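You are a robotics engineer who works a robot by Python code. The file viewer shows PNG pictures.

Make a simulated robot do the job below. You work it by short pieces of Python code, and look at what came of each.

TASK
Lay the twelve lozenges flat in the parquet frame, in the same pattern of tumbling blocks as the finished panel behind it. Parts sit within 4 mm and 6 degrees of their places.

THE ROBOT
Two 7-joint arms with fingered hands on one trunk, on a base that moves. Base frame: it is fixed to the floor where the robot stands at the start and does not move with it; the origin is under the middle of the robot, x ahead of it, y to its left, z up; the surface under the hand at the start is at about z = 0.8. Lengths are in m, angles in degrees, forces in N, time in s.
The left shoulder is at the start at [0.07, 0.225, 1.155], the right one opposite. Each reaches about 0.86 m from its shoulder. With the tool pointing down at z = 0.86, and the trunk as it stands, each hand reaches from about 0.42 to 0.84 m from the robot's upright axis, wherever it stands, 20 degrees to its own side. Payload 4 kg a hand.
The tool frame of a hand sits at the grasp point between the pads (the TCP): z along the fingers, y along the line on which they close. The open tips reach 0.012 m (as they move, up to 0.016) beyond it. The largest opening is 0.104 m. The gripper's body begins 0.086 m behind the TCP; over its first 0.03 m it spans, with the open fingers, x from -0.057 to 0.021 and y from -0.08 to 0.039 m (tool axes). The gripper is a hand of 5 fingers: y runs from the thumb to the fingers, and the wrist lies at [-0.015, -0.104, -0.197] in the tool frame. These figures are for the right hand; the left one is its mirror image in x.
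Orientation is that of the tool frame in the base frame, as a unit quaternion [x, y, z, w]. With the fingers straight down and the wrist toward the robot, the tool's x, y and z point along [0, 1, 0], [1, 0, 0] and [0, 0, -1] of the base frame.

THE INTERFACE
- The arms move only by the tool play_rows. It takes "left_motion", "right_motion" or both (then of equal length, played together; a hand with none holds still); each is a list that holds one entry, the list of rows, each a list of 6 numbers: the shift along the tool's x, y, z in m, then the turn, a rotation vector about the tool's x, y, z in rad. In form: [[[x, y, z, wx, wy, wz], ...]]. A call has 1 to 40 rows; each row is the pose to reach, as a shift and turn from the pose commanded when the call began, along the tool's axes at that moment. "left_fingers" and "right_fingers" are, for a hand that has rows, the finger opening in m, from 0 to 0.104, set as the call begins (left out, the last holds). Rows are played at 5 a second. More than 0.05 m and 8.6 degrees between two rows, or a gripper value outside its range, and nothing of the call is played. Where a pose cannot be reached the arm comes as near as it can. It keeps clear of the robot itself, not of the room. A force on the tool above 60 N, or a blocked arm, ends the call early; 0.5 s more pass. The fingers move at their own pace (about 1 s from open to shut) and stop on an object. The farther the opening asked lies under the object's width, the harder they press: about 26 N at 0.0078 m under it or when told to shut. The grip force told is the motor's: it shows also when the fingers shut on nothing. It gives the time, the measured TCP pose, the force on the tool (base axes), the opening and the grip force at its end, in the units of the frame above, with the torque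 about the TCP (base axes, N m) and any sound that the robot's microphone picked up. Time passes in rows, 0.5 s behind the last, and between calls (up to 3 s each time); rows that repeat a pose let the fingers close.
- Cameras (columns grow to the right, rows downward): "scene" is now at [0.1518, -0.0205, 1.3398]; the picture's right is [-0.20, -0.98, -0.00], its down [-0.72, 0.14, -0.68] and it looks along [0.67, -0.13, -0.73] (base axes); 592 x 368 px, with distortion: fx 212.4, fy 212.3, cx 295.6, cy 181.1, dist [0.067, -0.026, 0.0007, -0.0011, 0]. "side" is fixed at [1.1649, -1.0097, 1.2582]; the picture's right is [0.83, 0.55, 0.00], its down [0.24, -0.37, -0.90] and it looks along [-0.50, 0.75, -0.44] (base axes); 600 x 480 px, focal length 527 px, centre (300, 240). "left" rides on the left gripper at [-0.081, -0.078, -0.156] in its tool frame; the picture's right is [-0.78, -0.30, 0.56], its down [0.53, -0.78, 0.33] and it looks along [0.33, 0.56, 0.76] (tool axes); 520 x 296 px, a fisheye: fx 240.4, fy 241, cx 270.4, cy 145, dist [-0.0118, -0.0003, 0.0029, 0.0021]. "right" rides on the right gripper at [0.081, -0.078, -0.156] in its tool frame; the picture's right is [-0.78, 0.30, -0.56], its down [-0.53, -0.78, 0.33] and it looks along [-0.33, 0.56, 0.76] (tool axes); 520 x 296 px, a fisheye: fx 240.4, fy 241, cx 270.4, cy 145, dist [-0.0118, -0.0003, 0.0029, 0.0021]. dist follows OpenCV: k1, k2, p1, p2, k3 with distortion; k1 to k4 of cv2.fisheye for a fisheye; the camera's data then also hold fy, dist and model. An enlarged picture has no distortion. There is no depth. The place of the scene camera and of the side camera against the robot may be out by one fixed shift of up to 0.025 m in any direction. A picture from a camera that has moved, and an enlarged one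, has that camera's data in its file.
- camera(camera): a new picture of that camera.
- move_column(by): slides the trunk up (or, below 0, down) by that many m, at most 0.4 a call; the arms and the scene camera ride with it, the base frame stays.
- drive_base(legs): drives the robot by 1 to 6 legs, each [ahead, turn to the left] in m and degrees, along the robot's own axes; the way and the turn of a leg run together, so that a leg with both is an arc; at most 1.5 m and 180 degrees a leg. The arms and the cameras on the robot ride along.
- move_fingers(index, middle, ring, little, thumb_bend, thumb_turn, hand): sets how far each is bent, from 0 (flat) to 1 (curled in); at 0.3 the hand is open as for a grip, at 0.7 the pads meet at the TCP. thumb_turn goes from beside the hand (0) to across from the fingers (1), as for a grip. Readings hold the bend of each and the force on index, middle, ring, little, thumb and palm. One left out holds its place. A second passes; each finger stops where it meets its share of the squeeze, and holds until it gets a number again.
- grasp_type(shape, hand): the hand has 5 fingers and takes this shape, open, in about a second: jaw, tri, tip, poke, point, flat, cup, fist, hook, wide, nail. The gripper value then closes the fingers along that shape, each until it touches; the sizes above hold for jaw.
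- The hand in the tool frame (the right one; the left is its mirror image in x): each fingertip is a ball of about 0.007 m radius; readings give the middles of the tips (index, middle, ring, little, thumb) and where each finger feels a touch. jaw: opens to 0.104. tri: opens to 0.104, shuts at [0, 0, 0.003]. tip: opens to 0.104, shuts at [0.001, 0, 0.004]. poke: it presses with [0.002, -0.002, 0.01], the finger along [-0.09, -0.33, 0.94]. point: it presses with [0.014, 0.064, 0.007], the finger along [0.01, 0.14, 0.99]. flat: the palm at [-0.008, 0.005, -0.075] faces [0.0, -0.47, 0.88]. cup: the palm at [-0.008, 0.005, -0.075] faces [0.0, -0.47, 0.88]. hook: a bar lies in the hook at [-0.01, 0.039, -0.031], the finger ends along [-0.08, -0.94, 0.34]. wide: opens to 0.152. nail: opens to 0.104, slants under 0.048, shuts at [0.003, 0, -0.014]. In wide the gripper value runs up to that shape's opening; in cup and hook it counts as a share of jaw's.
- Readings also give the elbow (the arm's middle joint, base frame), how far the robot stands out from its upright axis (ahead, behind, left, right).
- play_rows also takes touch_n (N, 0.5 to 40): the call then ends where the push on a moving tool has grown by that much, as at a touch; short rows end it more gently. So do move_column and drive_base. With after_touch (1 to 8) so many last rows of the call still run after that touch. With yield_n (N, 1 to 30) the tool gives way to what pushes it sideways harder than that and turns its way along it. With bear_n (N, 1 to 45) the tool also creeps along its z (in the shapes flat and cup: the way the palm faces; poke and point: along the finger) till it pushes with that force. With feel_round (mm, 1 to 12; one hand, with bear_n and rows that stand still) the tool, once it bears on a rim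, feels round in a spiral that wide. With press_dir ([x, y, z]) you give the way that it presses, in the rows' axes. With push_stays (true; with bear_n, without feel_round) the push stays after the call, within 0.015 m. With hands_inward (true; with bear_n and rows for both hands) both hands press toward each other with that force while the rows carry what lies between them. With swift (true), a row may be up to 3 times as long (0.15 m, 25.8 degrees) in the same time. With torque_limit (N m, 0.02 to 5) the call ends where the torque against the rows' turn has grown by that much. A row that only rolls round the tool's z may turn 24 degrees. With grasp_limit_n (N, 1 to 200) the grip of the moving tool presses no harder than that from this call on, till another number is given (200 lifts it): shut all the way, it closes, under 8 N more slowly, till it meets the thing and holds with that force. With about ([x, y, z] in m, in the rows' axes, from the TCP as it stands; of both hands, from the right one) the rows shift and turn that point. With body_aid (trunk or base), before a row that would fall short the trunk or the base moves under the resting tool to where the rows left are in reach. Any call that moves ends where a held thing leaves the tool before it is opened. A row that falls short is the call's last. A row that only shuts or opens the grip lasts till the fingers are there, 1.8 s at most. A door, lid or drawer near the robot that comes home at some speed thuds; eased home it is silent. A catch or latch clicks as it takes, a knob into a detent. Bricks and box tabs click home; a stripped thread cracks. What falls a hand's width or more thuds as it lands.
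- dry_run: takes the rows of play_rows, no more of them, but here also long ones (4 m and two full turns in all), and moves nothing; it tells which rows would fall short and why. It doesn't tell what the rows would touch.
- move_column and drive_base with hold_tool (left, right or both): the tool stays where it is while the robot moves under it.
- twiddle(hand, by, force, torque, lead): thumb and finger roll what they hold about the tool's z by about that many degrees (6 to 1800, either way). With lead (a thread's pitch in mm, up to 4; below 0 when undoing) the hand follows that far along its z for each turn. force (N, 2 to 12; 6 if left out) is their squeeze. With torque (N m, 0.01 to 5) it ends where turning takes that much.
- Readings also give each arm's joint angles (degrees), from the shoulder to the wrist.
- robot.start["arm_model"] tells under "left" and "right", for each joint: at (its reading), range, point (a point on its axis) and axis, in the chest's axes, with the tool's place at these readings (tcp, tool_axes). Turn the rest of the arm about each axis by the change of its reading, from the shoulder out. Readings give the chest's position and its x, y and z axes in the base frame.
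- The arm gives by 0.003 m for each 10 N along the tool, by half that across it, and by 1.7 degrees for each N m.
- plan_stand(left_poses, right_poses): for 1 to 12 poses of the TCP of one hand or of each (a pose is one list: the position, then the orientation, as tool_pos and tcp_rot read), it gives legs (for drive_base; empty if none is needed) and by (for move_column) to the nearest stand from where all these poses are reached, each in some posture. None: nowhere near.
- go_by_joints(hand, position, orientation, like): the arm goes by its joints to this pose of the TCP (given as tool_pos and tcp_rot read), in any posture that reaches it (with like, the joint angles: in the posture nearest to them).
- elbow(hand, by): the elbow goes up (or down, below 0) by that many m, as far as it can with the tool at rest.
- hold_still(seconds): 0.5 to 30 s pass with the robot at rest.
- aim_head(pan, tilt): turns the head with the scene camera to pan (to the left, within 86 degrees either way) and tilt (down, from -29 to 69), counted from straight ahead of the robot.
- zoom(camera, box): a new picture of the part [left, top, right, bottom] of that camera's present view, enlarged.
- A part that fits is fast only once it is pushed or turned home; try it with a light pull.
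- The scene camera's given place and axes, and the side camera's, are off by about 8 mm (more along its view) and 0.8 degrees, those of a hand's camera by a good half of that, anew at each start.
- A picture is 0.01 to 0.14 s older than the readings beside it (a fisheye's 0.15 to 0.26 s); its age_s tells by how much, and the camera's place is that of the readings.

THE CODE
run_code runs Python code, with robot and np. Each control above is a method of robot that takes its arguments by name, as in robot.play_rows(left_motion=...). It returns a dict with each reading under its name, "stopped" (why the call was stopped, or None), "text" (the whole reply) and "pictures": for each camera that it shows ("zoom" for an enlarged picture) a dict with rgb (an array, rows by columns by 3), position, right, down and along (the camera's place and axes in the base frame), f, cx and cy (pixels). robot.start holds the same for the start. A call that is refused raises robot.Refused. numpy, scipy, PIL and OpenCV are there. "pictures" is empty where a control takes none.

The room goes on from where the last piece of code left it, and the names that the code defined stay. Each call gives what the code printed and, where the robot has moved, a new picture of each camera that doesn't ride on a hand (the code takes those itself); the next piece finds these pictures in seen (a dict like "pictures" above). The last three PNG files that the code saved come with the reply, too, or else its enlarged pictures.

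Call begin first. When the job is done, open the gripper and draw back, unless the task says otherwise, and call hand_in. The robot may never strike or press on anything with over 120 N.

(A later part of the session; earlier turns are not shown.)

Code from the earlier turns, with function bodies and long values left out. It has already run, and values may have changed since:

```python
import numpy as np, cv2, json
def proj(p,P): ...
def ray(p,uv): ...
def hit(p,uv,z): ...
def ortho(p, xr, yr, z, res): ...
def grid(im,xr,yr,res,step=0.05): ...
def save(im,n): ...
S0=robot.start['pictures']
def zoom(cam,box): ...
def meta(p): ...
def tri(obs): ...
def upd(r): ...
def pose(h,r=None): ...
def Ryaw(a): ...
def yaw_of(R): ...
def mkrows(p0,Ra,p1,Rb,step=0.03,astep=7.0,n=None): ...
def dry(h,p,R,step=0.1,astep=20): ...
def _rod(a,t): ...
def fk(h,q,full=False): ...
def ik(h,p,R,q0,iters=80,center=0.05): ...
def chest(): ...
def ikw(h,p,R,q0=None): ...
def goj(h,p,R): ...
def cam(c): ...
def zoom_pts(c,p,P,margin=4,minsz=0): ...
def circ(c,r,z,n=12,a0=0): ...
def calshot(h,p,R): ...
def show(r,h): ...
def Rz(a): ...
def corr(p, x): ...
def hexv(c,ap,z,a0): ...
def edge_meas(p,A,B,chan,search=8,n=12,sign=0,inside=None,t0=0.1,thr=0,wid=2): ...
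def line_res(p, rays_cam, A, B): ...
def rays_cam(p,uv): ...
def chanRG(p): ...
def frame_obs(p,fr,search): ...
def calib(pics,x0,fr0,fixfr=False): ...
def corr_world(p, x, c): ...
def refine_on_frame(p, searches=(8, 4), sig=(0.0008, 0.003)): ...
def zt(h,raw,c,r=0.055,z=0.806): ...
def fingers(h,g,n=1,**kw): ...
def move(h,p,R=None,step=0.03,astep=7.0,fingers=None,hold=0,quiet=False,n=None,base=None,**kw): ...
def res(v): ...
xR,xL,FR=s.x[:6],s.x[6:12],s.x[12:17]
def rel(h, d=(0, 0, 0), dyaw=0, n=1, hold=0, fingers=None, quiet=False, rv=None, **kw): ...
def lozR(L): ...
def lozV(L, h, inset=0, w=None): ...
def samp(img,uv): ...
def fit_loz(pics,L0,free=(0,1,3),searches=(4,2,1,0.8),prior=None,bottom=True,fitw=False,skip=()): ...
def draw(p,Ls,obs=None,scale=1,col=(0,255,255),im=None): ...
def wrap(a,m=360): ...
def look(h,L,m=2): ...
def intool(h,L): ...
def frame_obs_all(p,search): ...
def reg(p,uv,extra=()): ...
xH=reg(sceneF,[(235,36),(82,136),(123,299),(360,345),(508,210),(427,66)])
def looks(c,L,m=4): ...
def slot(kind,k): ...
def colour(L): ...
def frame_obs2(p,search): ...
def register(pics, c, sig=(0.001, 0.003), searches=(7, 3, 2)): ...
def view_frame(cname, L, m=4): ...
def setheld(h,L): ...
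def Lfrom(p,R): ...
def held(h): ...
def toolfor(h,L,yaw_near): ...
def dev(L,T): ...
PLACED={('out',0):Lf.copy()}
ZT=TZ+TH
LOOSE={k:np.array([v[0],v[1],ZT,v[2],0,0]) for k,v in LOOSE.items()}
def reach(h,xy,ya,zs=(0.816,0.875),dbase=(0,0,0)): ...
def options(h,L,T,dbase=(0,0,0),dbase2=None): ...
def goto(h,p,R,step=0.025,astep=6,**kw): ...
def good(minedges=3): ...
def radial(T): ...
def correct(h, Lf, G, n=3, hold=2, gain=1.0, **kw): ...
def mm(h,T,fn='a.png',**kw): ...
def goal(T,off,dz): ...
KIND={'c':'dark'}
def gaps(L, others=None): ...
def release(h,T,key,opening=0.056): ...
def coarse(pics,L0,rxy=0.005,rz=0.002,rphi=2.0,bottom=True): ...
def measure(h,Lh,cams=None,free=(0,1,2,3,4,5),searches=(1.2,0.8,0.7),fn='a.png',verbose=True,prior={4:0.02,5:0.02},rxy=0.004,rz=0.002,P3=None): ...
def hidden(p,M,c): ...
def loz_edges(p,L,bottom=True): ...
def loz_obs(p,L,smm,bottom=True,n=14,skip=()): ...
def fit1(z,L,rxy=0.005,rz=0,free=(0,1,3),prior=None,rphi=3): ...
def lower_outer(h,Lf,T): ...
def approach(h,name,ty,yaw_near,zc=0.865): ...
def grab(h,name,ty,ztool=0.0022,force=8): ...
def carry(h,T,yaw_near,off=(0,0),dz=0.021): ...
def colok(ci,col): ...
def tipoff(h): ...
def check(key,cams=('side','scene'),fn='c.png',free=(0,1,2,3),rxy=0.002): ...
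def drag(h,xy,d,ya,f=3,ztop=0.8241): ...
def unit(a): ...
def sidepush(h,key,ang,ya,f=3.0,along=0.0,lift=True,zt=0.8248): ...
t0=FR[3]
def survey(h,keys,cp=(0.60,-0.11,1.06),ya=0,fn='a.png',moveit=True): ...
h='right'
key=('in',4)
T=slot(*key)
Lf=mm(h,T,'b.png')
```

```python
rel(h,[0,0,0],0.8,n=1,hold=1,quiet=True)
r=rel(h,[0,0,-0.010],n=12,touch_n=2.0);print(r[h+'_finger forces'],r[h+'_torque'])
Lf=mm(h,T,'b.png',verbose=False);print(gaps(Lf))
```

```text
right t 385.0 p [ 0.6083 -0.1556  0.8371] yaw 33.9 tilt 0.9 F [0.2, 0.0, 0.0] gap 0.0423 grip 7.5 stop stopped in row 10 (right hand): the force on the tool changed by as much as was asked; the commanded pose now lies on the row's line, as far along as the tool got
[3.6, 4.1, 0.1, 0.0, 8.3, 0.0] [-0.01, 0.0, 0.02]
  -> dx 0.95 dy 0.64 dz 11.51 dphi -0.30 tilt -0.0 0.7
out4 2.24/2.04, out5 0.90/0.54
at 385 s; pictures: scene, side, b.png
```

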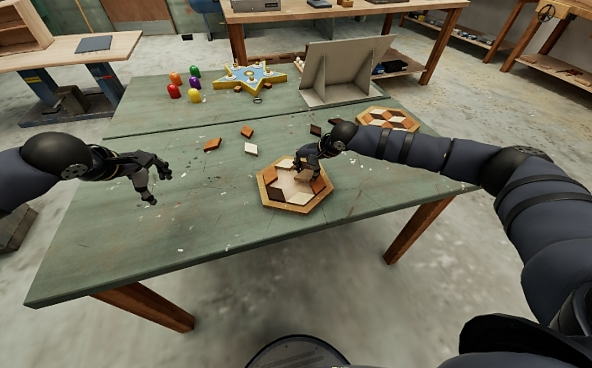

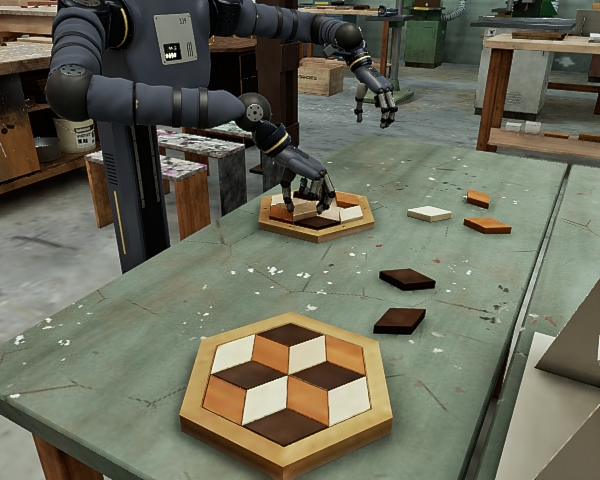

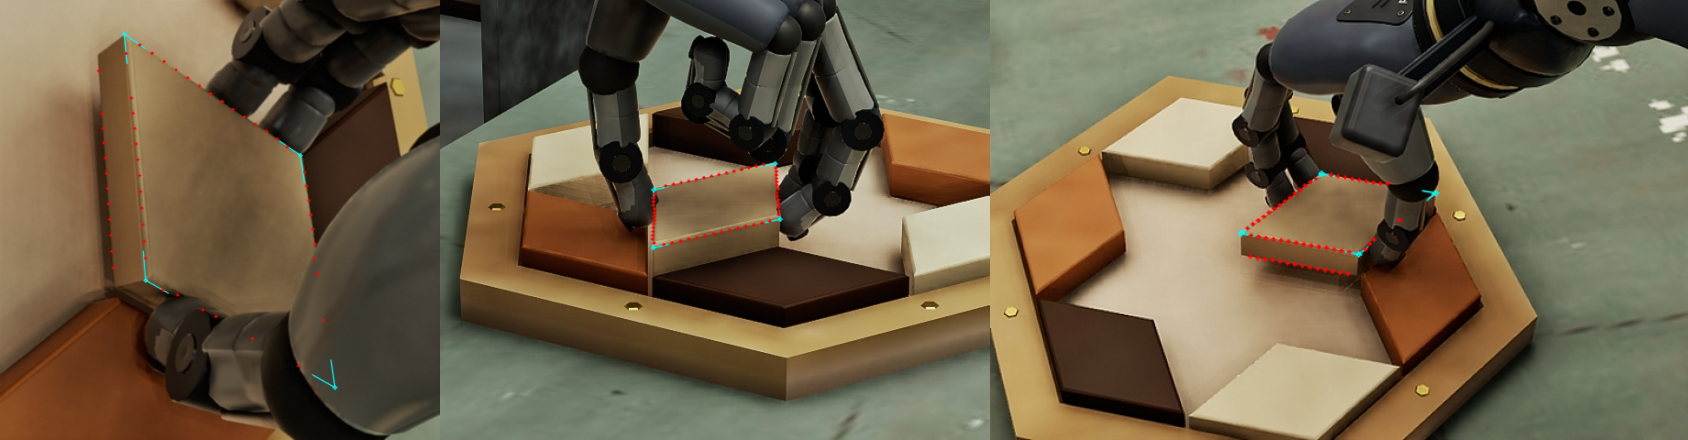

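```python
correct(h,Lf,goal(T,0.0010*radial(T),Lf[2]-T[2]+0.0002),level=False);Lf=mm(h,T,verbose=False);print(gaps(Lf))
Lf=release(h,T,key)
```

```text
right t 386.1 p [ 0.6057 -0.156   0.8372] yaw 34.5 tilt 1.0 F [-1.3, 1.0, 1.7] gap 0.0407 grip 8.0 stop None
  -> dx -0.47 dy -0.35 dz 11.42 dphi -0.58 tilt -0.7 -0.0
out4 0.57/0.11, out5 1.95/1.32
right t 387.9 p [ 0.6058 -0.1563  0.8367] yaw 34.5 tilt 0.9 F [-0.1, -0.3, 1.5] gap 0.0561 grip 0.1 stop None
right x [ 0.3 -1.4 -2.  -3.2 -2.7  1.2] n [[(0, 20), (1, 20), (2, 20), (3, 17), (4, 9), (5, 5)], [(0, 20), (1, 20), (2, 20), (3, 20), (4, 10), (5, 5)], []] rms 0.14
[-1.  0.  0.  0.] 0:0t n14 0.10 | 0:0b n14 -0.20 | 0:1t n6 -0.21 | 0:2s n11 -0.19 | 0:3s n14 -0.06 | 1:0s n14 -0.03 | 1:1s n14 -0.43 | 1:2t n14 -0.13 | 1:3s n14 0.03 | 2:0t n14 -0.22 | 2:0b n1 -0.57 | 2:1t n10 0.01 | 2:2s n9 -0.02 | 2:3s n14 -0.02
RESULT ('in', 4) dx -0.61 dy -0.33 dz 0.06 dphi 0.06 tilt 0.3 0.7 out4 0.32/0.46, out5 1.62/1.61
at 389 s; pictures: scene, side, a.png, c.png
```

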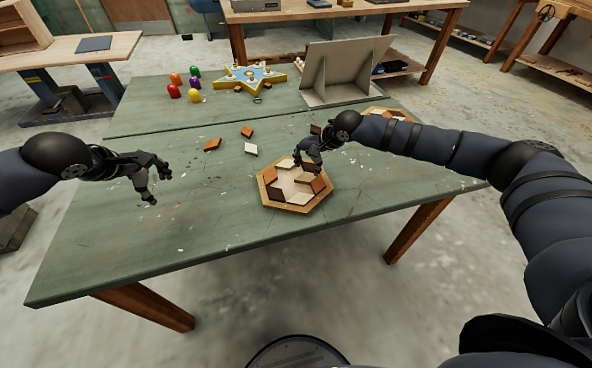

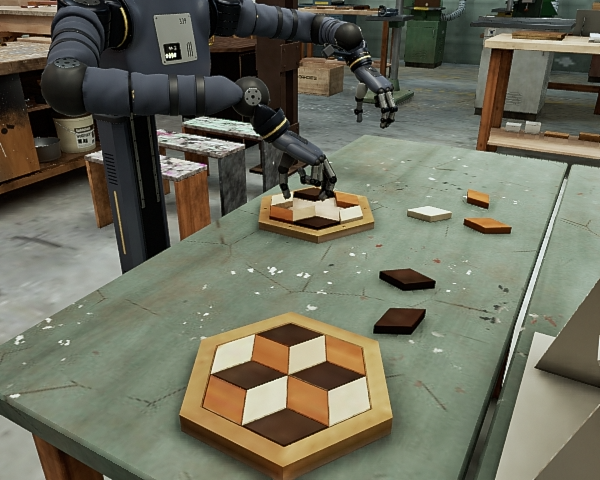

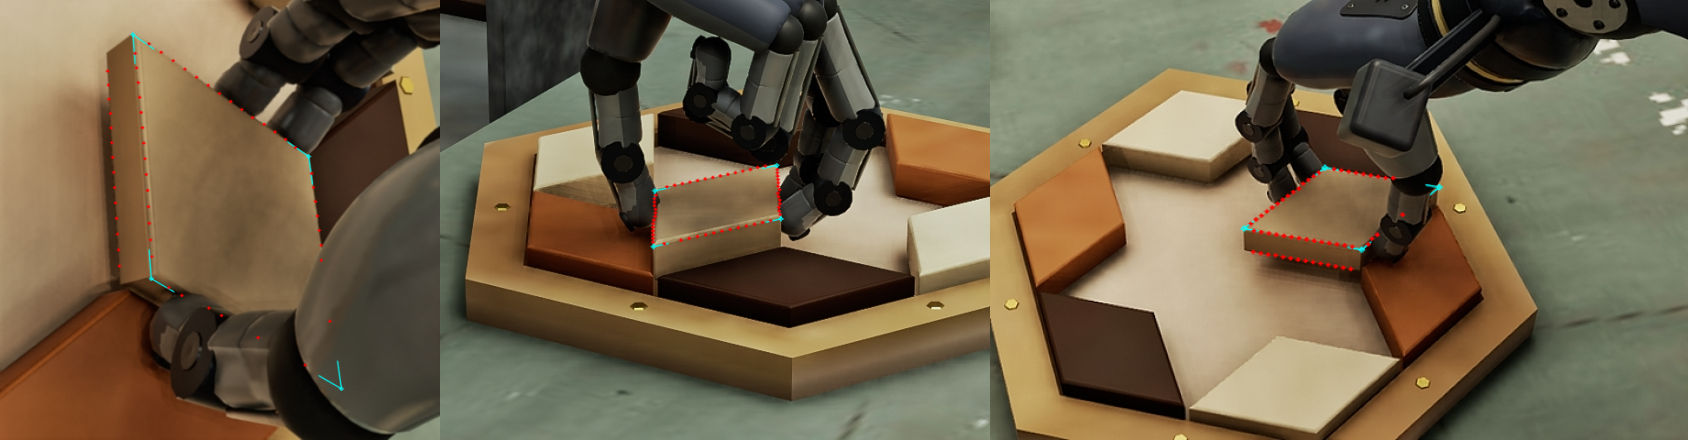

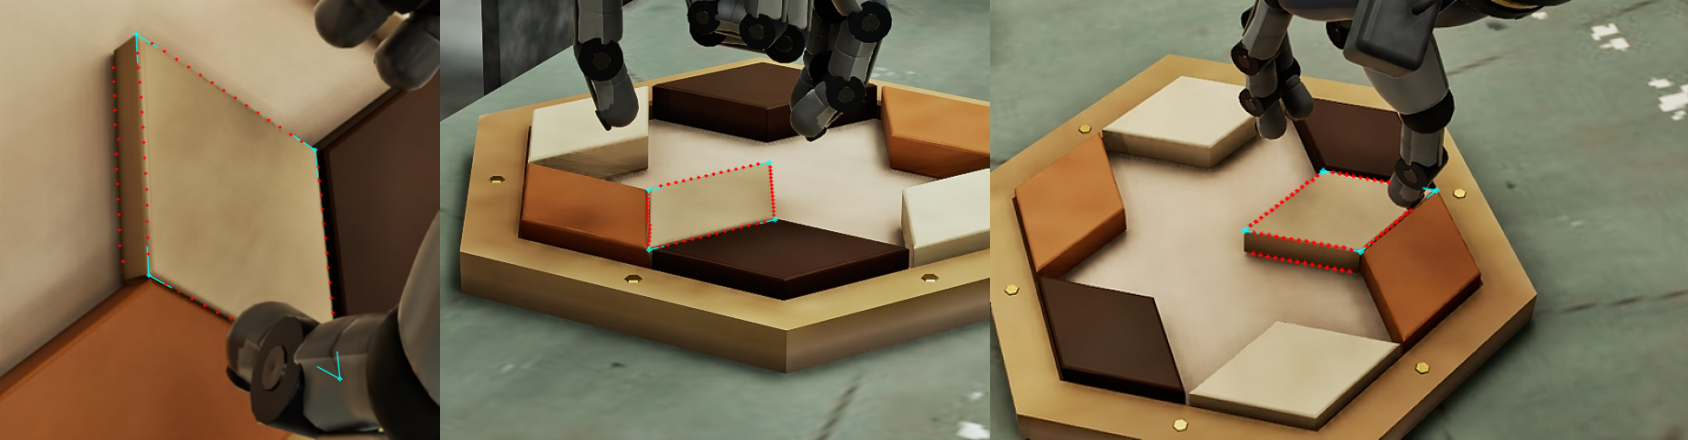

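```python
rel(h,[0,0,0.015],n=2,quiet=True)
upd(robot.grasp_type(shape='poke',hand=h))
sidepush(h,key,t0+330,70,f=2.5)
sidepush(h,key,t0+210,50,f=2.5)
rel(h,[0,0,0.03],n=2,quiet=True)
upd(robot.grasp_type(shape='tri',hand=h));fingers(h,0.066)
check(key,cams=(h,'side','scene'))
for db in((0.12,0,0),(0.16,0,0),(0.16,0,-0.05)):
    print('base',db)
    for hh,n,sl_ in(('right','darkR1',('in',3)),('right','darkR2',('in',0)),('left','creamL2',('in',1)),('left','orangeL1',('in',2)),('left','orangeL2',('in',5))):
        print(' ',hh,n,sl_);options(hh,LOOSE[n],slot(*sl_),dbase=db)
```

```text
right t 398.0 p [ 0.5809 -0.1501  0.8249] yaw 70.0 tilt 0.3 F [-0.9, 1.8, -0.6] gap 0.0001 grip 0.1 stop stopped in row 13 (right hand): the force on the tool changed by as much as was asked; the commanded pose now lies on the row's line, as far along as the tool got
    [2.0, 0.0, 0.1, 0.0, 0.1, 0.1] [[-0.0037, -0.0001, 0.0032], None, None, None, None]
right t 404.8 p [ 0.6326 -0.147   0.8257] yaw 49.9 tilt 0.3 F [1.9, 1.5, 0.2] gap 0.0001 grip 0.1 stop stopped in row 8 (right hand): the force on the tool changed by as much as was asked; the commanded pose now lies on the row's line, as far along as the tool got
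    [2.5, 0.1, 0.1, 0.0, 0.1, 0.1] [[0.0028, -0.004, 0.0029], None, None, None, None]
('in', 4) dx -0.62 dy -0.99 dz 0.09 dphi 0.47 tilt 0.0 0.0 out4 -0.16/0.37, out5 1.05/1.43
base (0.12, 0, 0)
  right darkR1 ('in', 3)
   type 60 pick [(70, -77), (-110, -104)] place [(94, 36), (-86, -30)]
   type 120 pick [(130, -179), (-50, 9)] place [(-26, 10)]
  right darkR2 ('in', 0)
   type 60 pick [(120, -230), (-60, -60)] place [(94, 41), (-86, -95)]
   type 120 pick [(0, -44)] place [(-26, 15)]
  left creamL2 ('in', 1)
   type 60 pick [(86, -85), (-94, -38)] place [(-26, 34)]
   type 120 pick [(-34, 32)] place [(34, -21)]
  left orangeL1 ('in', 2)
   type 60 pick [(17, 31)] place [(34, 1)]
   type 120 pick [(-103, -112), (77, -48)] place [(-86, 40), (94, -226)]
  left orangeL2 ('in', 5)
   type 60 pick [(67, -136), (-113, -200)] place [(34, 9)]
   type 120 pick [(127, -243), (-53, -102)] place [(-86, 27), (94, -265)]
base (0.16, 0, 0)
  right darkR1 ('in', 3)
   type 60 pick [(70, -32), (-110, -59)] place [(94, 27), (-86, -54)]
   type 120 pick [(130, -136), (-50, 26)] place [(-26, 3)]
  right darkR2 ('in', 0)
   type 60 pick [(120, -197), (-60, -14)] place [(94, 43), (-86, -119)]
   type 120 pick [(0, 9)] place [(-26, 12)]
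  left creamL2 ('in', 1)
   type 60 pick [(86, -78), (-94, 9)] place [(-26, 29)]
   type 120 pick [(-34, 38)] place [(34, 3)]
  left orangeL1 ('in', 2)
   type 60 pick [(17, 37)] place [(34, -6)]
   type 120 pick [(-103, -69), (77, -4)] place [(-86, 36), (94, -348)]
  left orangeL2 ('in', 5)
   type 60 pick [(67, -97), (-113, -159)] place [(34, 9)]
   type 120 pick [(127, -203), (-53, -52)] place [(-86, 31), (94, -128)]
base (0.16, 0, -0.05)
  right darkR1 ('in', 3)
   type 60 pick [(70, -21), (-110, -48)] place [(94, 25), (-86, -53)]
   type 120 pick [(130, -128), (-50, 23)] place [(-26, 6)]
  right darkR2 ('in', 0)
   type 60 pick [(120, -191), (-60, -8)] place [(94, 40), (-86, -125)]
   type 120 pick [(0, 19)] place [(-26, 14)]
  left creamL2 ('in', 1)
   type 60 pick [(86, -34), (-94, 19)] place [(-26, 26)]
   type 120 pick [(-34, 40)] place [(34, 12)]
  left orangeL1 ('in', 2)
   type 60 pick [(17, 34)] place [(34, 11)]
   type 120 pick [(-103, -58), (77, 9)] place [(-86, 34), (94, -356)]
  left orangeL2 ('in', 5)
   type 60 pick [(67, -87), (-113, -151)] place [(34, 9)]
   type 120 pick [(127, -194), (-53, -38)] place [(-86, 31), (94, -101)]
at 410 s; pictures: scene, side, c.png
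```

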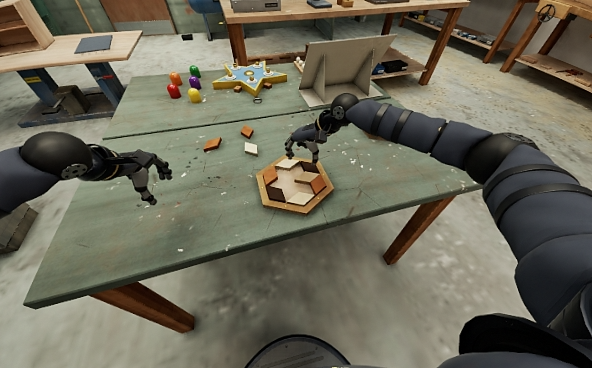

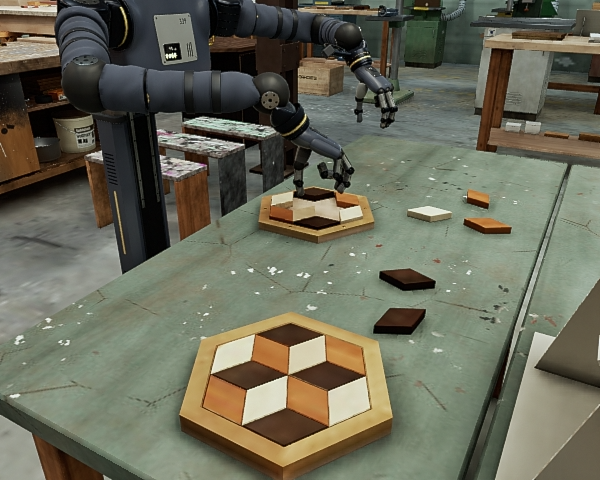

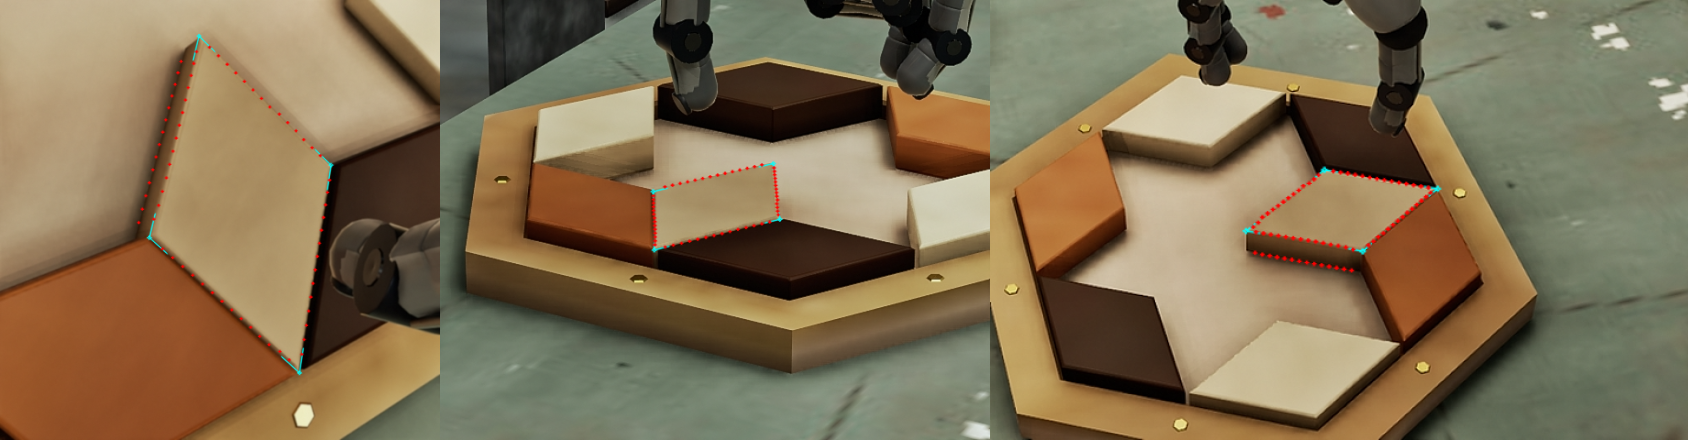

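```python
db=(0.22,0,-0.03)
for hh,n in(('right','darkR1'),('right','darkR2'),('left','creamL2'),('left','orangeL1'),('left','orangeL2'),('right','orangeL2'),('right','creamL2')):
    L=LOOSE[n];print(hh,n,[(round(wrap(L[3]+a_)),reach(hh,L[:2],wrap(L[3]+a_),dbase=db)) for a_ in(60,120,240,300) if abs(wrap(L[3]+a_))<110])
for hh,xy in(('right',(0.68,-0.31)),('right',(0.67,-0.43)),('right',(0.72,0.07)),('left',(0.72,0.07)),('right',(0.64,0.13)),('left',(0.64,0.13)),('left',(0.68,0.24)),('right',(0.79,-0.20)),('right',(0.79,-0.07))):
    print(hh,xy,'fwd',[(a_,reach(hh,xy,a_,dbase=db)) for a_ in(-40,-20,0,20,40)],'home',[(a_,reach(hh,xy,a_,dbase=(0.0,0,0))) for a_ in(-40,-20,0,20,40)])
```

```text
right darkR1 [(70, 32), (-110, 5), (-50, 21)]
right darkR2 [(-60, 24), (0, 46)]
left creamL2 [(86, 5), (-94, 37), (-34, 46)]
left orangeL1 [(-103, 7), (17, 31), (77, 4)]
left orangeL2 [(67, -51), (-53, 25)]
right orangeL2 [(67, -5), (-53, -108)]
right creamL2 [(86, 36), (-94, 1), (-34, 16)]
right (0.68, -0.31) fwd [(-40, 14), (-20, 13), (0, 15), (20, 19), (40, 26)] home [(-40, 29), (-20, 40), (0, 49), (20, 52), (40, 40)]
right (0.67, -0.43) fwd [(-40, 19), (-20, 20), (0, 25), (20, 32), (40, 40)] home [(-40, 37), (-20, 47), (0, 49), (20, 39), (40, 21)]
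right (0.72, 0.07) fwd [(-40, 11), (-20, 15), (0, 22), (20, 32), (40, 40)] home [(-40, -153), (-20, -13), (0, 8), (20, 13), (40, 3)]
left (0.72, 0.07) fwd [(-40, 28), (-20, 25), (0, 25), (20, 16), (40, 11)] home [(-40, 31), (-20, 34), (0, 31), (20, 26), (40, 18)]
right (0.64, 0.13) fwd [(-40, 5), (-20, 10), (0, 15), (20, 24), (40, 31)] home [(-40, -222), (-20, 3), (0, 11), (20, 16), (40, 18)]
left (0.64, 0.13) fwd [(-40, 10), (-20, 6), (0, 6), (20, 9), (40, 6)] home [(-40, 52), (-20, 48), (0, 38), (20, 28), (40, 19)]
left (0.68, 0.24) fwd [(-40, 21), (-20, 15), (0, 11), (20, 11), (40, 12)] home [(-40, 47), (-20, 52), (0, 46), (20, 36), (40, 25)]
right (0.79, -0.2) fwd [(-40, 18), (-20, 26), (0, 34), (20, 37), (40, 43)] home [(-40, -16), (-20, 4), (0, 8), (20, -8), (40, -40)]
right (0.79, -0.07) fwd [(-40, 14), (-20, 21), (0, 30), (20, 40), (40, 44)] home [(-40, -47), (-20, -23), (0, -13), (20, -20), (40, -37)]
at 410 s; pictures: none, as the robot has not moved
```

```python
goto('right',[0.56,-0.33,0.93],Ryaw(0))
goto('left',[0.55,0.2,0.93],Ryaw(-20))
r=upd(robot.drive_base(legs=[[0.22,0]]));print(r['text'])
r=upd(robot.aim_head(pan=-8,tilt=55))
z=view_frame('right',slot('in',4));print(register.info)
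save(draw(view_frame.raw,list(PLACED.values())+[LOOSE['darkR1'],LOOSE['darkR2']],scale=2),'a.png')
```

```text
right t 412.2 p [ 0.5603 -0.3296  0.9297] yaw -0.1 tilt 0.4 F [0.1, 0.5, 0.3] gap 0.0661 grip 0.0 stop None
left t 413.2 p [0.5503 0.1991 0.9308] yaw -19.8 tilt 0.2 F [0.4, 0.8, -0.8] gap 0.0657 grip 0.2 stop None
time_s: 415.5
left_tool_pos: [0.7703, 0.1983, 0.9324]
left_tcp_rot: [0.818, 0.575, 0.0, -0.001]
left_wrist_force: [0.0, -0.7, -0.2]
left_torque: [-0.03, -0.02, -0.01]
left_finger_gap: 0.0657
left_grip_force: 0.1
left_shape: tri
left_bend: [0.45, 0.45, 0.95, 0.96, 0.45, 0.99]
left_finger forces: [0.1, 0.0, 0.0, 0.0, 0.1, 0.1]
left_fingertips: [[-0.0079, 0.0397, 0.004], [0.0085, 0.0401, 0.0033], [0.0252, -0.0072, -0.0556], [0.036, -0.0078, -0.062], [-0.0004, -0.0398, 0.003]]
left_joint angles: [71.5, 56.3, -75.0, 112.3, 58.1, -63.4, 39.3]
left_elbow: [0.4799, 0.4895, 1.1145]
right_tool_pos: [0.78, -0.3289, 0.9293]
right_tcp_rot: [0.708, 0.707, -0.002, 0.002]
right_wrist_force: [0.1, 0.5, 0.5]
right_torque: [0.02, -0.04, 0.0]
right_finger_gap: 0.0659
right_grip_force: 0.1
right_shape: tri
right_bend: [0.45, 0.45, 0.95, 0.96, 0.45, 0.99]
right_finger forces: [0.0, 0.0, 0.1, 0.0, 0.1, 0.1]
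right_fingertips: [[0.0094, 0.0396, 0.0041], [-0.0084, 0.0394, 0.0031], [-0.0245, -0.0072, -0.0549], [-0.0352, -0.0083, -0.0622], [0.0004, -0.0415, 0.0031]]
right_joint angles: [73.3, 68.5, -77.9, 108.7, 56.9, -61.4, 46.6]
right_elbow: [0.4235, -0.5251, 1.1362]
trunk travel left (down, up): [-0.667, 0.273]
robot x, y, heading: [0.2228, 0.0044, -0.1]
stands out: [0.63, 0.27, 0.562, 0.596]
chest position: [0.2206, 0.0002, 1.1715]
chest axes: [[1.0, -0.0006, 0.0006], [0.0006, 1.0, 0.0], [-0.0006, 0.0, 1.0]]
head pan, tilt: [-11.3, 47.2]
x [-0.8 -0.5 -0.3 -1.   0.6  1.2] n [[(0, 8)], [], []] rms 0.06
at 417 s; pictures: scene, side, a.png
```

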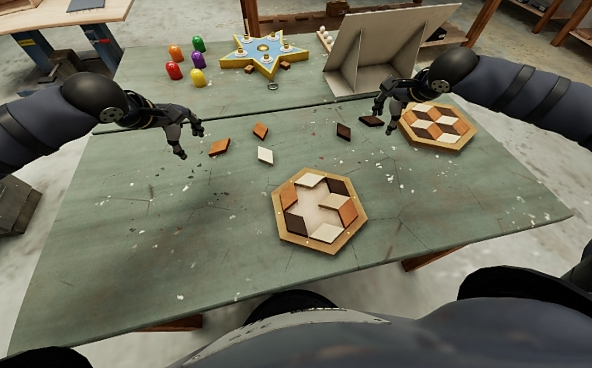

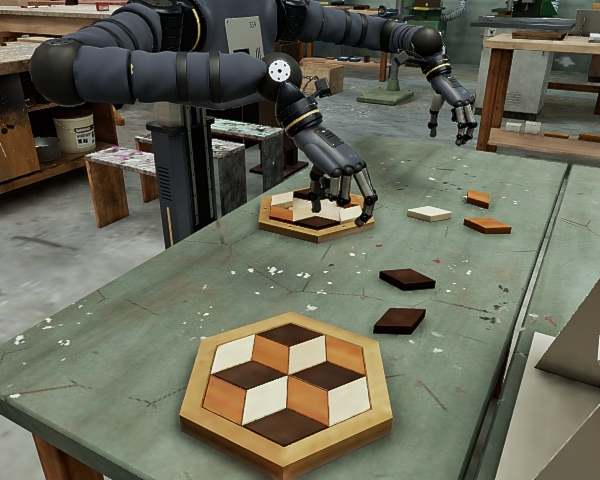

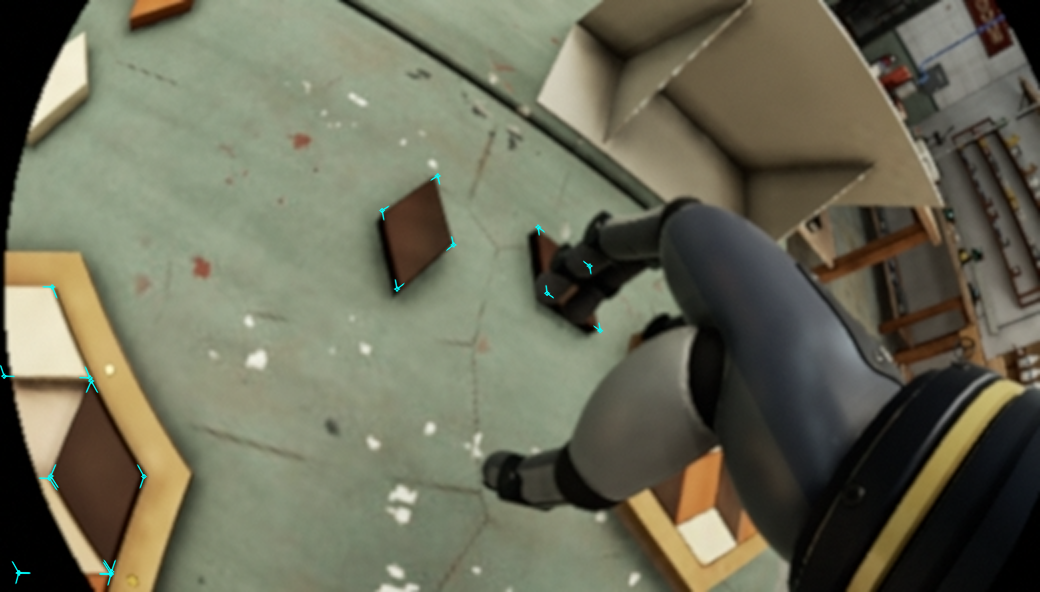

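```python
s_now=corr(seen['scene'],xH);s_0=corr(S0['scene'],xH)
print(tri([(s_0,(308,39)),(s_now,(346,14))]),tri([(s_0,(397,30)),(s_now,(461,3))]))
print(hit(s_now,[(328,98),(322,71)],0.80))
r=upd(robot.move_column(by=-0.04));show(r,'right');print(r['chest position'])
rel('right',[0,0,0.03],quiet=True);rel('left',[0,0,0.04],quiet=True)
def putdown(h,name,xy,ya):
    p,R=pose(h);rel(h,[0,0,0.87-p[2]],n=3,quiet=True)
    goto(h,[xy[0],xy[1],0.87],Ryaw(ya),step=0.02,astep=5,quiet=True)
    move(h,[xy[0],xy[1],0.824],Ryaw(ya),step=0.012,quiet=True)
    r=rel(h,[0,0,-0.014],n=14,touch_n=2.0)
    L=held(h);L[2]=ZT;L[4:]=0
    fingers(h,0.062,n=3);rel(h,[0,0,0.05],n=5,hold=1,quiet=True)
    z=look(h,L,8);L=fit1(z,L,0.005);print(name,L[:4],fit_loz.info);LOOSE[name]=L.copy();save(draw(z,[L],fit_loz.O[0]),'d.png')
h='right';KIND['c']='dark'
approach(h,'darkR1',120,-50);assert good()
grab(h,'darkR1',120,ztool=0.001)
putdown(h,'darkR1',(0.66,-0.42),5)
```

```text
[ 1.0896 -0.2773  1.0791] [ 1.1413 -0.692   1.0721]
[[ 1.097  -0.2672  0.8   ]
 [ 1.3016 -0.2891  0.8   ]]
right t 417.7 p [ 0.7816 -0.3292  0.8894] yaw -0.1 tilt 0.3 F [-0.5, 1.0, -0.6] gap 0.0659 grip 0.1 stop None
[0.2209, -0.0001, 1.1324]
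right t 422.2 p [ 0.882  -0.266   0.8658] yaw -49.4 tilt 0.0 F [-0.2, -0.5, -0.2] gap 0.0675 grip 0.1 stop None
[ 0.8822 -0.2682  0.8143 12.948 ] 0:0t n14 -0.16 | 0:0b n14 0.01 | 0:1t n10 -0.11 | 0:1b n11 -0.04 | 0:2s n13 -0.03 | 0:3s n14 -0.03 (array([-0.0012,  0.0018,  0.0515]), np.float64(62.34553476849058))
right t 423.5 p [ 0.8825 -0.2691  0.8302] yaw -47.2 tilt 0.1 F [-0.1, -0.4, 0.0] gap 0.0675 grip 0.0 stop None
[ 0.8827 -0.2688  0.8144 12.94  ] 0:0t n14 -0.05 | 0:0b n14 -0.01 | 0:1t n10 -0.01 | 0:1b n11 -0.05 | 0:2s n11 -0.03 | 0:3s n14 -0.02 [ 0.0004 -0.      0.0158] 60.12455008015945
right t 424.8 p [ 0.8814 -0.2686  0.8168] yaw -47.2 tilt 0.1 F [0.1, -0.1, 0.1] gap 0.0606 grip 0.0 stop None
[ 0.882  -0.2675  0.8144 12.9526] 0:0t n14 0.00 | 0:0b n14 -0.02 | 0:1t n8 -0.12 | 0:1b n8 -0.01 | 0:2s n7 -0.03 | 0:3s n13 -0.02 [ 0.0012 -0.0004  0.0024] 60.13716342400204
right t 426.4 p [ 0.8815 -0.2684  0.8167] yaw -47.2 tilt 0.1 F [0.6, 1.6, 0.1] gap 0.0422 grip 8.2 stop None
[3.8, 3.8, 0.0, 0.0, 7.6, 0.0] [[0.0077, 0.0234, 0.0041], [-0.0092, 0.0229, 0.0044], None, None, [-0.0001, -0.0236, 0.0023]]
right t 427.7 p [ 0.8815 -0.2689  0.8367] yaw -47.2 tilt 0.1 F [0.1, -1.3, 0.4] gap 0.0423 grip 8.4 stop None
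[3.6, 3.6, 0.1, 0.1, 7.0, 0.0] [[0.0079, 0.0231, 0.0044], [-0.0091, 0.0228, 0.0041], None, None, [0.0009, -0.0242, 0.0033]]
[ 0.8826 -0.2685  0.8345 12.7671] 0:0t n14 0.08 | 0:0b n14 -0.09 | 0:1t n6 -0.18 | 0:1b n3 -0.06 | 0:2s n7 -0.05 | 0:3s n14 -0.01 (array([0.0011, 0.0005, 0.0022]), np.float64(59.951705493660626))
right t 435.7 p [ 0.6579 -0.4202  0.8156] yaw 4.9 tilt 0.3 F [0.5, 0.0, 0.5] gap 0.0424 grip 8.3 stop stopped in row 10 (right hand): the force on the tool changed by as much as was asked; the commanded pose now lies on the row's line, as far along as the tool got
darkR1 [ 0.6584 -0.4211  0.8143 65.2931] 0:0t n14 -0.02 | 0:0b n14 0.02 | 0:1t n8 -0.07 | 0:1b n8 0.01 | 0:2s n12 -0.01 | 0:3s n14 -0.02
at 439 s; pictures: scene, side, p.png, d.png
```

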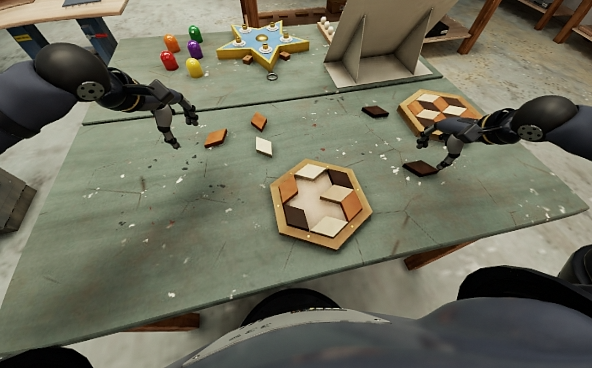

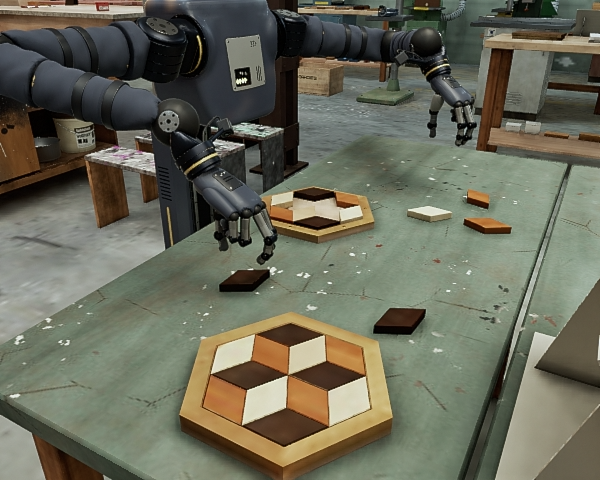

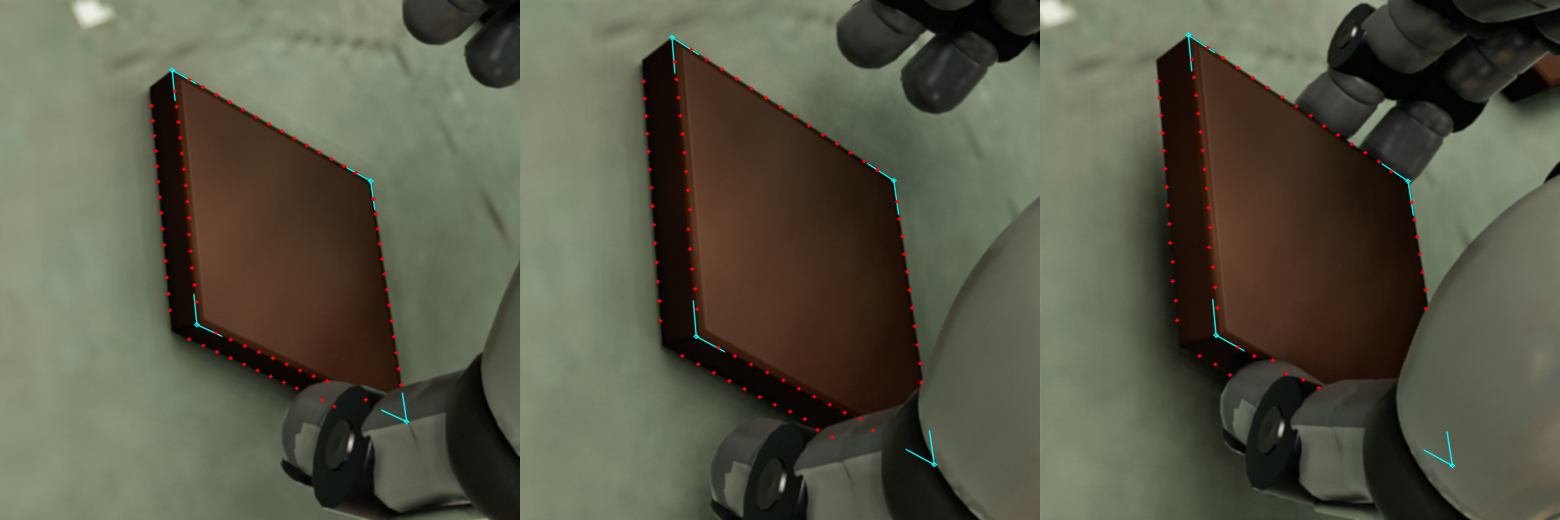

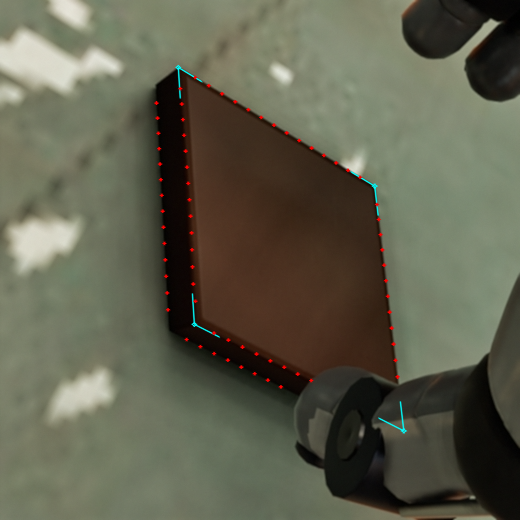

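```python
approach(h,'darkR2',120,0);assert good()
grab(h,'darkR2',120,ztool=0.001)
putdown(h,'darkR2',(0.73,-0.325),5)
rel(h,[0,0,0.06],n=2,quiet=True)
h='left';KIND['c']='cream'
approach(h,'creamL2',120,-34);assert good()
grab(h,'creamL2',120,ztool=0.001)
# for the later grip of the other kind the piece should lie with its long axis near 110 degrees
print([(a_,reach('left',(0.70,0.30),a_)) for a_ in(20,40,50)],[(a_,reach('left',(0.70,0.30),a_,dbase=(-0.15,0,0.02))) for a_ in(-20,0,10,20,30)])
```

```text
right t 443.3 p [ 0.924  -0.3857  0.8644] yaw -0.2 tilt 0.1 F [0.1, -0.1, 0.4] gap 0.0665 grip 0.0 stop None
[ 0.9222 -0.3854  0.8143 59.8417] 0:0t n14 0.02 | 0:0b n14 0.10 | 0:1t n8 -0.00 | 0:1b n10 0.07 | 0:2s n13 0.03 | 0:3s n14 0.02 (array([ 0.0002, -0.0018,  0.0501]), np.float64(60.00372186293583))
right t 444.3 p [ 0.9225 -0.3871  0.8299] yaw 0.0 tilt 0.1 F [0.2, -0.1, -0.2] gap 0.0665 grip 0.1 stop None
[ 0.9221 -0.3837  0.8153 59.8641] 0:0t n14 0.07 | 0:0b n14 -0.00 | 0:1t n10 -0.09 | 0:1b n10 -0.01 | 0:2s n12 0.01 | 0:3s n14 -0.02 [ 0.0034 -0.0004  0.0146] 59.864031796782655
right t 445.6 p [ 0.9217 -0.3828  0.8159] yaw 0.0 tilt 0.1 F [-0.2, -0.1, 0.3] gap 0.0596 grip 0.1 stop None
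[ 0.921  -0.3854  0.8163 60.0146] 0:0t n14 0.07 | 0:0b n14 -0.03 | 0:1t n9 -0.09 | 0:1b n9 0.07 | 0:2s n6 -0.01 | 0:3s n12 -0.02 [-0.0026 -0.0007 -0.0004] 60.014515962100376
right t 447.1 p [ 0.9217 -0.383   0.8159] yaw 0.0 tilt 0.1 F [-0.2, -0.5, -0.3] gap 0.0418 grip 7.6 stop None
[3.1, 3.9, 0.1, 0.0, 6.8, 0.0] [[0.0085, 0.0225, 0.0034], [-0.0083, 0.0234, 0.0046], None, None, [0.0002, -0.0245, 0.0031]]
right t 448.5 p [ 0.9213 -0.3845  0.8371] yaw -0.2 tilt 0.1 F [-0.1, -0.4, 0.6] gap 0.0425 grip 8.0 stop None
[3.5, 3.8, 0.1, 0.1, 7.1, 0.1] [[0.0086, 0.0229, 0.0036], [-0.0084, 0.0226, 0.0041], None, None, [0.0001, -0.0239, 0.003]]
[ 0.9229 -0.3865  0.8346 59.1826] 0:0t n14 0.14 | 0:0b n14 -0.04 | 0:1t n5 0.13 | 0:1b n3 -0.03 | 0:2s n6 -0.00 | 0:3s n14 0.00 (array([-0.002 ,  0.0017,  0.0025]), np.float64(59.3445747902596))
right t 455.9 p [ 0.7278 -0.3236  0.8166] yaw 4.8 tilt 0.2 F [-0.1, -0.3, 0.5] gap 0.0431 grip 8.2 stop stopped in row 10 (right hand): the force on the tool changed by as much as was asked; the commanded pose now lies on the row's line, as far along as the tool got
darkR2 [ 0.7301 -0.3282  0.8143 64.3672] 0:0t n14 -0.08 | 0:0b n14 -0.05 | 0:1t n7 0.40 | 0:1b n8 -0.16 | 0:2s n12 -0.47 | 0:3s n14 0.00
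left t 462.8 p [0.8116 0.0185 0.8642] yaw -34.5 tilt 0.2 F [-0.1, 0.6, 0.3] gap 0.0671 grip 0.1 stop None
[ 0.8128  0.0158  0.8143 25.5861] 0:0s n14 -0.01 | 0:1t n14 -0.27 | 0:1b n14 0.02 | 0:2l n14 -0.04 | 0:3s n14 -0.05 (array([-0.0016,  0.0024,  0.0499]), np.float64(60.04774068744524))
left t 463.8 p [0.813  0.0161 0.8285] yaw -34.5 tilt 0.3 F [0.3, 0.3, 0.0] gap 0.0671 grip 0.2 stop None
[ 0.813   0.0178  0.8134 25.645 ] 0:0s n14 0.02 | 0:1t n14 -0.19 | 0:1b n14 0.04 | 0:2l n14 0.03 | 0:3s n14 -0.00 [ 0.0014 -0.0009  0.0151] 60.106794759281684
left t 465.1 p [0.8123 0.0184 0.8143] yaw -34.6 tilt 0.4 F [0.1, -0.1, 0.5] gap 0.0599 grip 0.0 stop None
[ 0.813   0.0187  0.8144 25.5593] 0:0s n8 -0.01 | 0:1t n14 -0.17 | 0:1b n14 0.03 | 0:2l n14 0.01 | 0:3s n14 -0.01 [ 0.0006  0.0004 -0.0001] 60.122403520624744
left t 466.7 p [0.8127 0.0183 0.8147] yaw -34.5 tilt 0.3 F [0.3, 0.4, 0.7] gap 0.0408 grip 8.2 stop None
[3.9, 3.7, 0.1, 0.0, 7.8, 0.0] [[-0.0095, 0.0235, 0.0041], [0.0079, 0.0225, 0.0044], None, None, [0.0013, -0.0243, 0.0023]]
left t 468.0 p [0.8143 0.0173 0.8348] yaw -34.5 tilt 0.3 F [0.1, 0.3, 0.7] gap 0.0408 grip 7.9 stop None
[3.7, 3.9, 0.0, 0.0, 7.7, 0.1] [[-0.009, 0.0233, 0.004], [0.0084, 0.0231, 0.0037], None, None, [0.0, -0.024, 0.0032]]
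[ 0.8148  0.0175  0.8345 24.9779] 0:0s n10 -0.04 | 0:1t n13 -0.00 | 0:1b n12 -0.08 | 0:2l n13 -0.02 | 0:3s n12 -0.03 (array([0.0005, 0.0003, 0.0003]), np.float64(59.43977556336162))
[(20, 16), (40, 17), (50, 13)] [(-20, 52), (0, 46), (10, 41), (20, 36), (30, 31)]
at 468 s; pictures: scene, side, d.png, p.png
```

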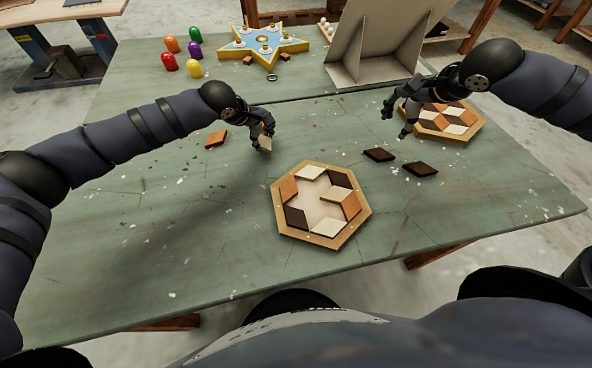

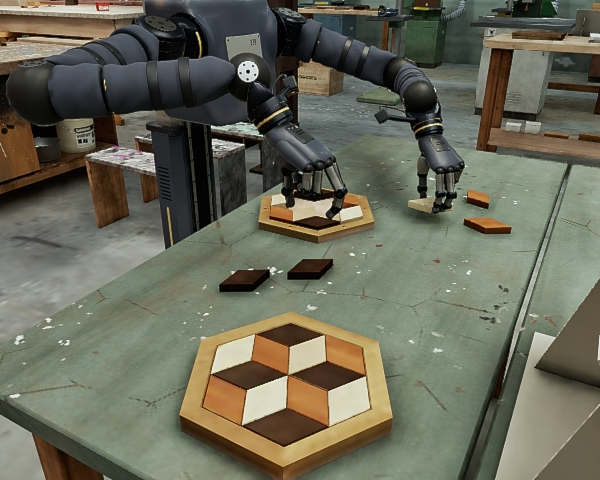

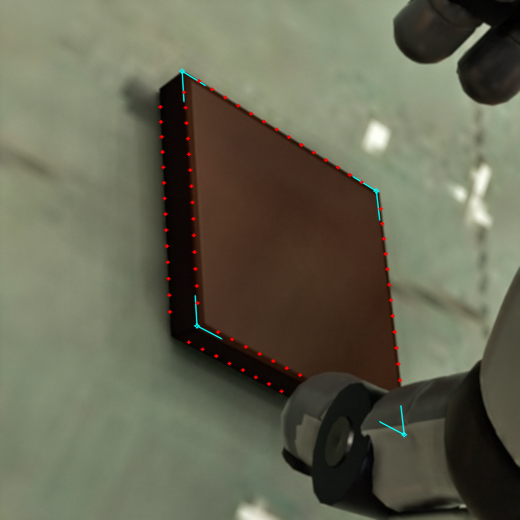

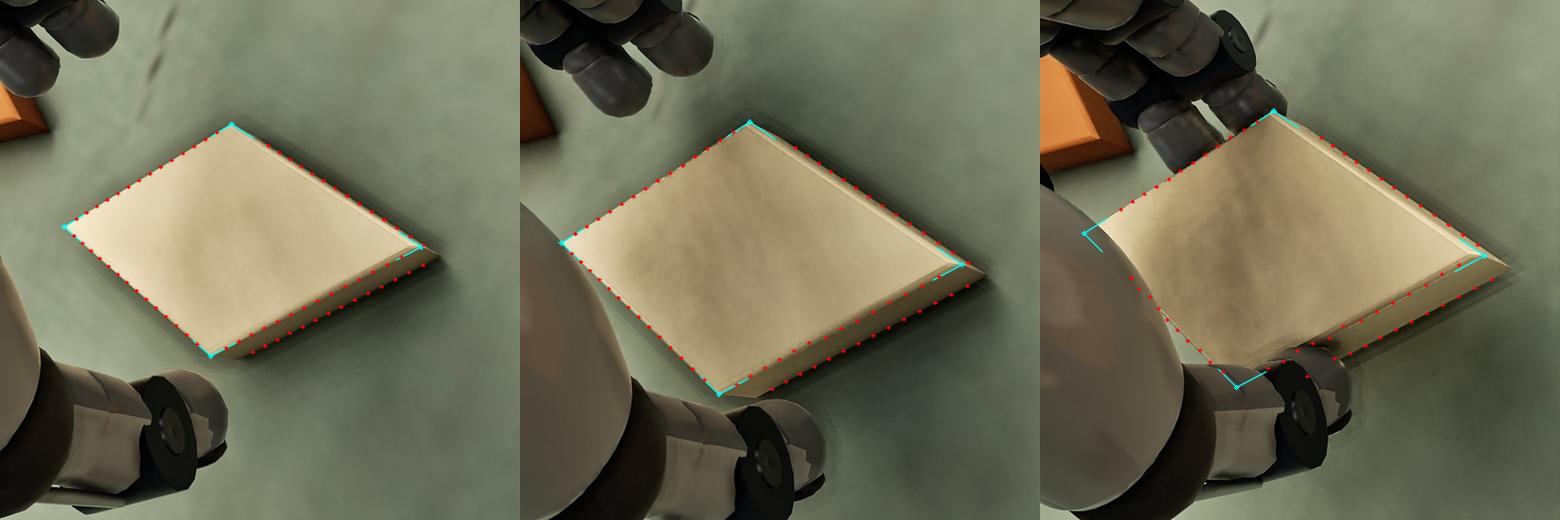

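```python
putdown(h,'creamL2',(0.70,0.30),20)
KIND['c']='orange'
approach(h,'orangeL1',60,17);assert good()
grab(h,'orangeL1',60,ztool=0.001)
print(reach('left',(0.72,0.17),-65))
putdown(h,'orangeL1',(0.72,0.17),-65)
print(reach('left',LOOSE['orangeL2'][:2],-53,zs=(0.816,0.885)))
```

```text
left t 476.3 p [0.7002 0.2996 0.815 ] yaw 19.8 tilt 0.2 F [-0.3, -0.4, 1.1] gap 0.0419 grip 7.6 stop stopped in row 10 (left hand): the force on the tool changed by as much as was asked; the commanded pose now lies on the row's line, as far along as the tool got
creamL2 [ 0.7011  0.3009  0.8143 79.5777] 0:0s n14 0.00 | 0:1t n14 -0.16 | 0:1b n14 0.02 | 0:2l n14 -0.00 | 0:3s n14 -0.03
left t 483.4 p [0.8737 0.1628 0.8627] yaw 16.6 tilt 0.2 F [0.1, 1.2, 0.6] gap 0.0677 grip 0.0 stop None
[  0.8731   0.1669   0.8143 135.7861] 0:0t n10 -0.03 | 0:0b n10 -0.13 | 0:1t n14 -0.38 | 0:1b n14 -0.05 | 0:2s n14 -0.04 | 0:3s n13 -0.08 (array([0.0042, 0.0006, 0.0484]), np.float64(-60.79482461125602))
left t 484.4 p [0.8729 0.1673 0.8311] yaw 16.0 tilt 0.1 F [0.6, -0.8, -0.4] gap 0.0677 grip 0.1 stop None
[  0.8742   0.1654   0.8149 135.7819] 0:0t n11 0.01 | 0:0b n12 0.03 | 0:1t n14 -0.36 | 0:1b n14 0.03 | 0:2s n14 0.01 | 0:3s n12 -0.05 [-0.0022  0.0007  0.0162] -60.22620498421341
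left t 485.7 p [0.8745 0.1651 0.817 ] yaw 15.5 tilt 0.1 F [0.4, -0.9, -0.2] gap 0.0596 grip 0.0 stop None
[  0.8727   0.1655   0.8152 135.9367] 0:0t n8 0.08 | 0:0b n9 -0.00 | 0:1t n14 -0.34 | 0:1b n14 0.01 | 0:2s n14 -0.00 | 0:3s n8 -0.06 [ 0.0009 -0.0016  0.0018] -59.589878759007036
left t 487.1 p [0.8745 0.1652 0.8171] yaw 15.5 tilt 0.1 F [0.2, 0.1, 1.2] gap 0.0434 grip 8.0 stop None
[3.7, 3.4, 0.1, 0.0, 7.0, 0.1] [[-0.0082, 0.0232, 0.0039], [0.0078, 0.0236, 0.003], None, None, [0.0006, -0.0234, 0.0027]]
left t 488.4 p [0.8738 0.164  0.8357] yaw 15.5 tilt 0.1 F [0.3, 0.8, -0.6] gap 0.0426 grip 7.8 stop None
[3.7, 3.3, 0.1, 0.0, 6.9, 0.0] [[-0.0084, 0.0228, 0.004], [0.0084, 0.0232, 0.0037], None, None, [0.0001, -0.0239, 0.0028]]
[  0.876    0.1638   0.8337 136.0304] 0:0t n6 0.16 | 0:0b n4 -0.02 | 0:1t n13 -0.15 | 0:1b n14 0.25 | 0:2s n14 -0.01 | 0:3s n8 0.01 (array([-0.0008,  0.0021,  0.002 ]), np.float64(-59.49625308847436))
35
left t 496.8 p [0.7182 0.1675 0.8174] yaw -65.3 tilt 0.4 F [-0.2, 0.7, 0.7] gap 0.0423 grip 7.3 stop stopped in row 10 (left hand): the force on the tool changed by as much as was asked; the commanded pose now lies on the row's line, as far along as the tool got
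orangeL1 [ 0.7201  0.167   0.8143 54.1334] 0:0t n10 -0.30 | 0:0b n10 -0.26 | 0:1t n14 -0.02 | 0:1b n14 -0.28 | 0:2s n14 -0.08 | 0:3s n13 -0.14
26
at 500 s; pictures: scene, side, p.png, d.png
```

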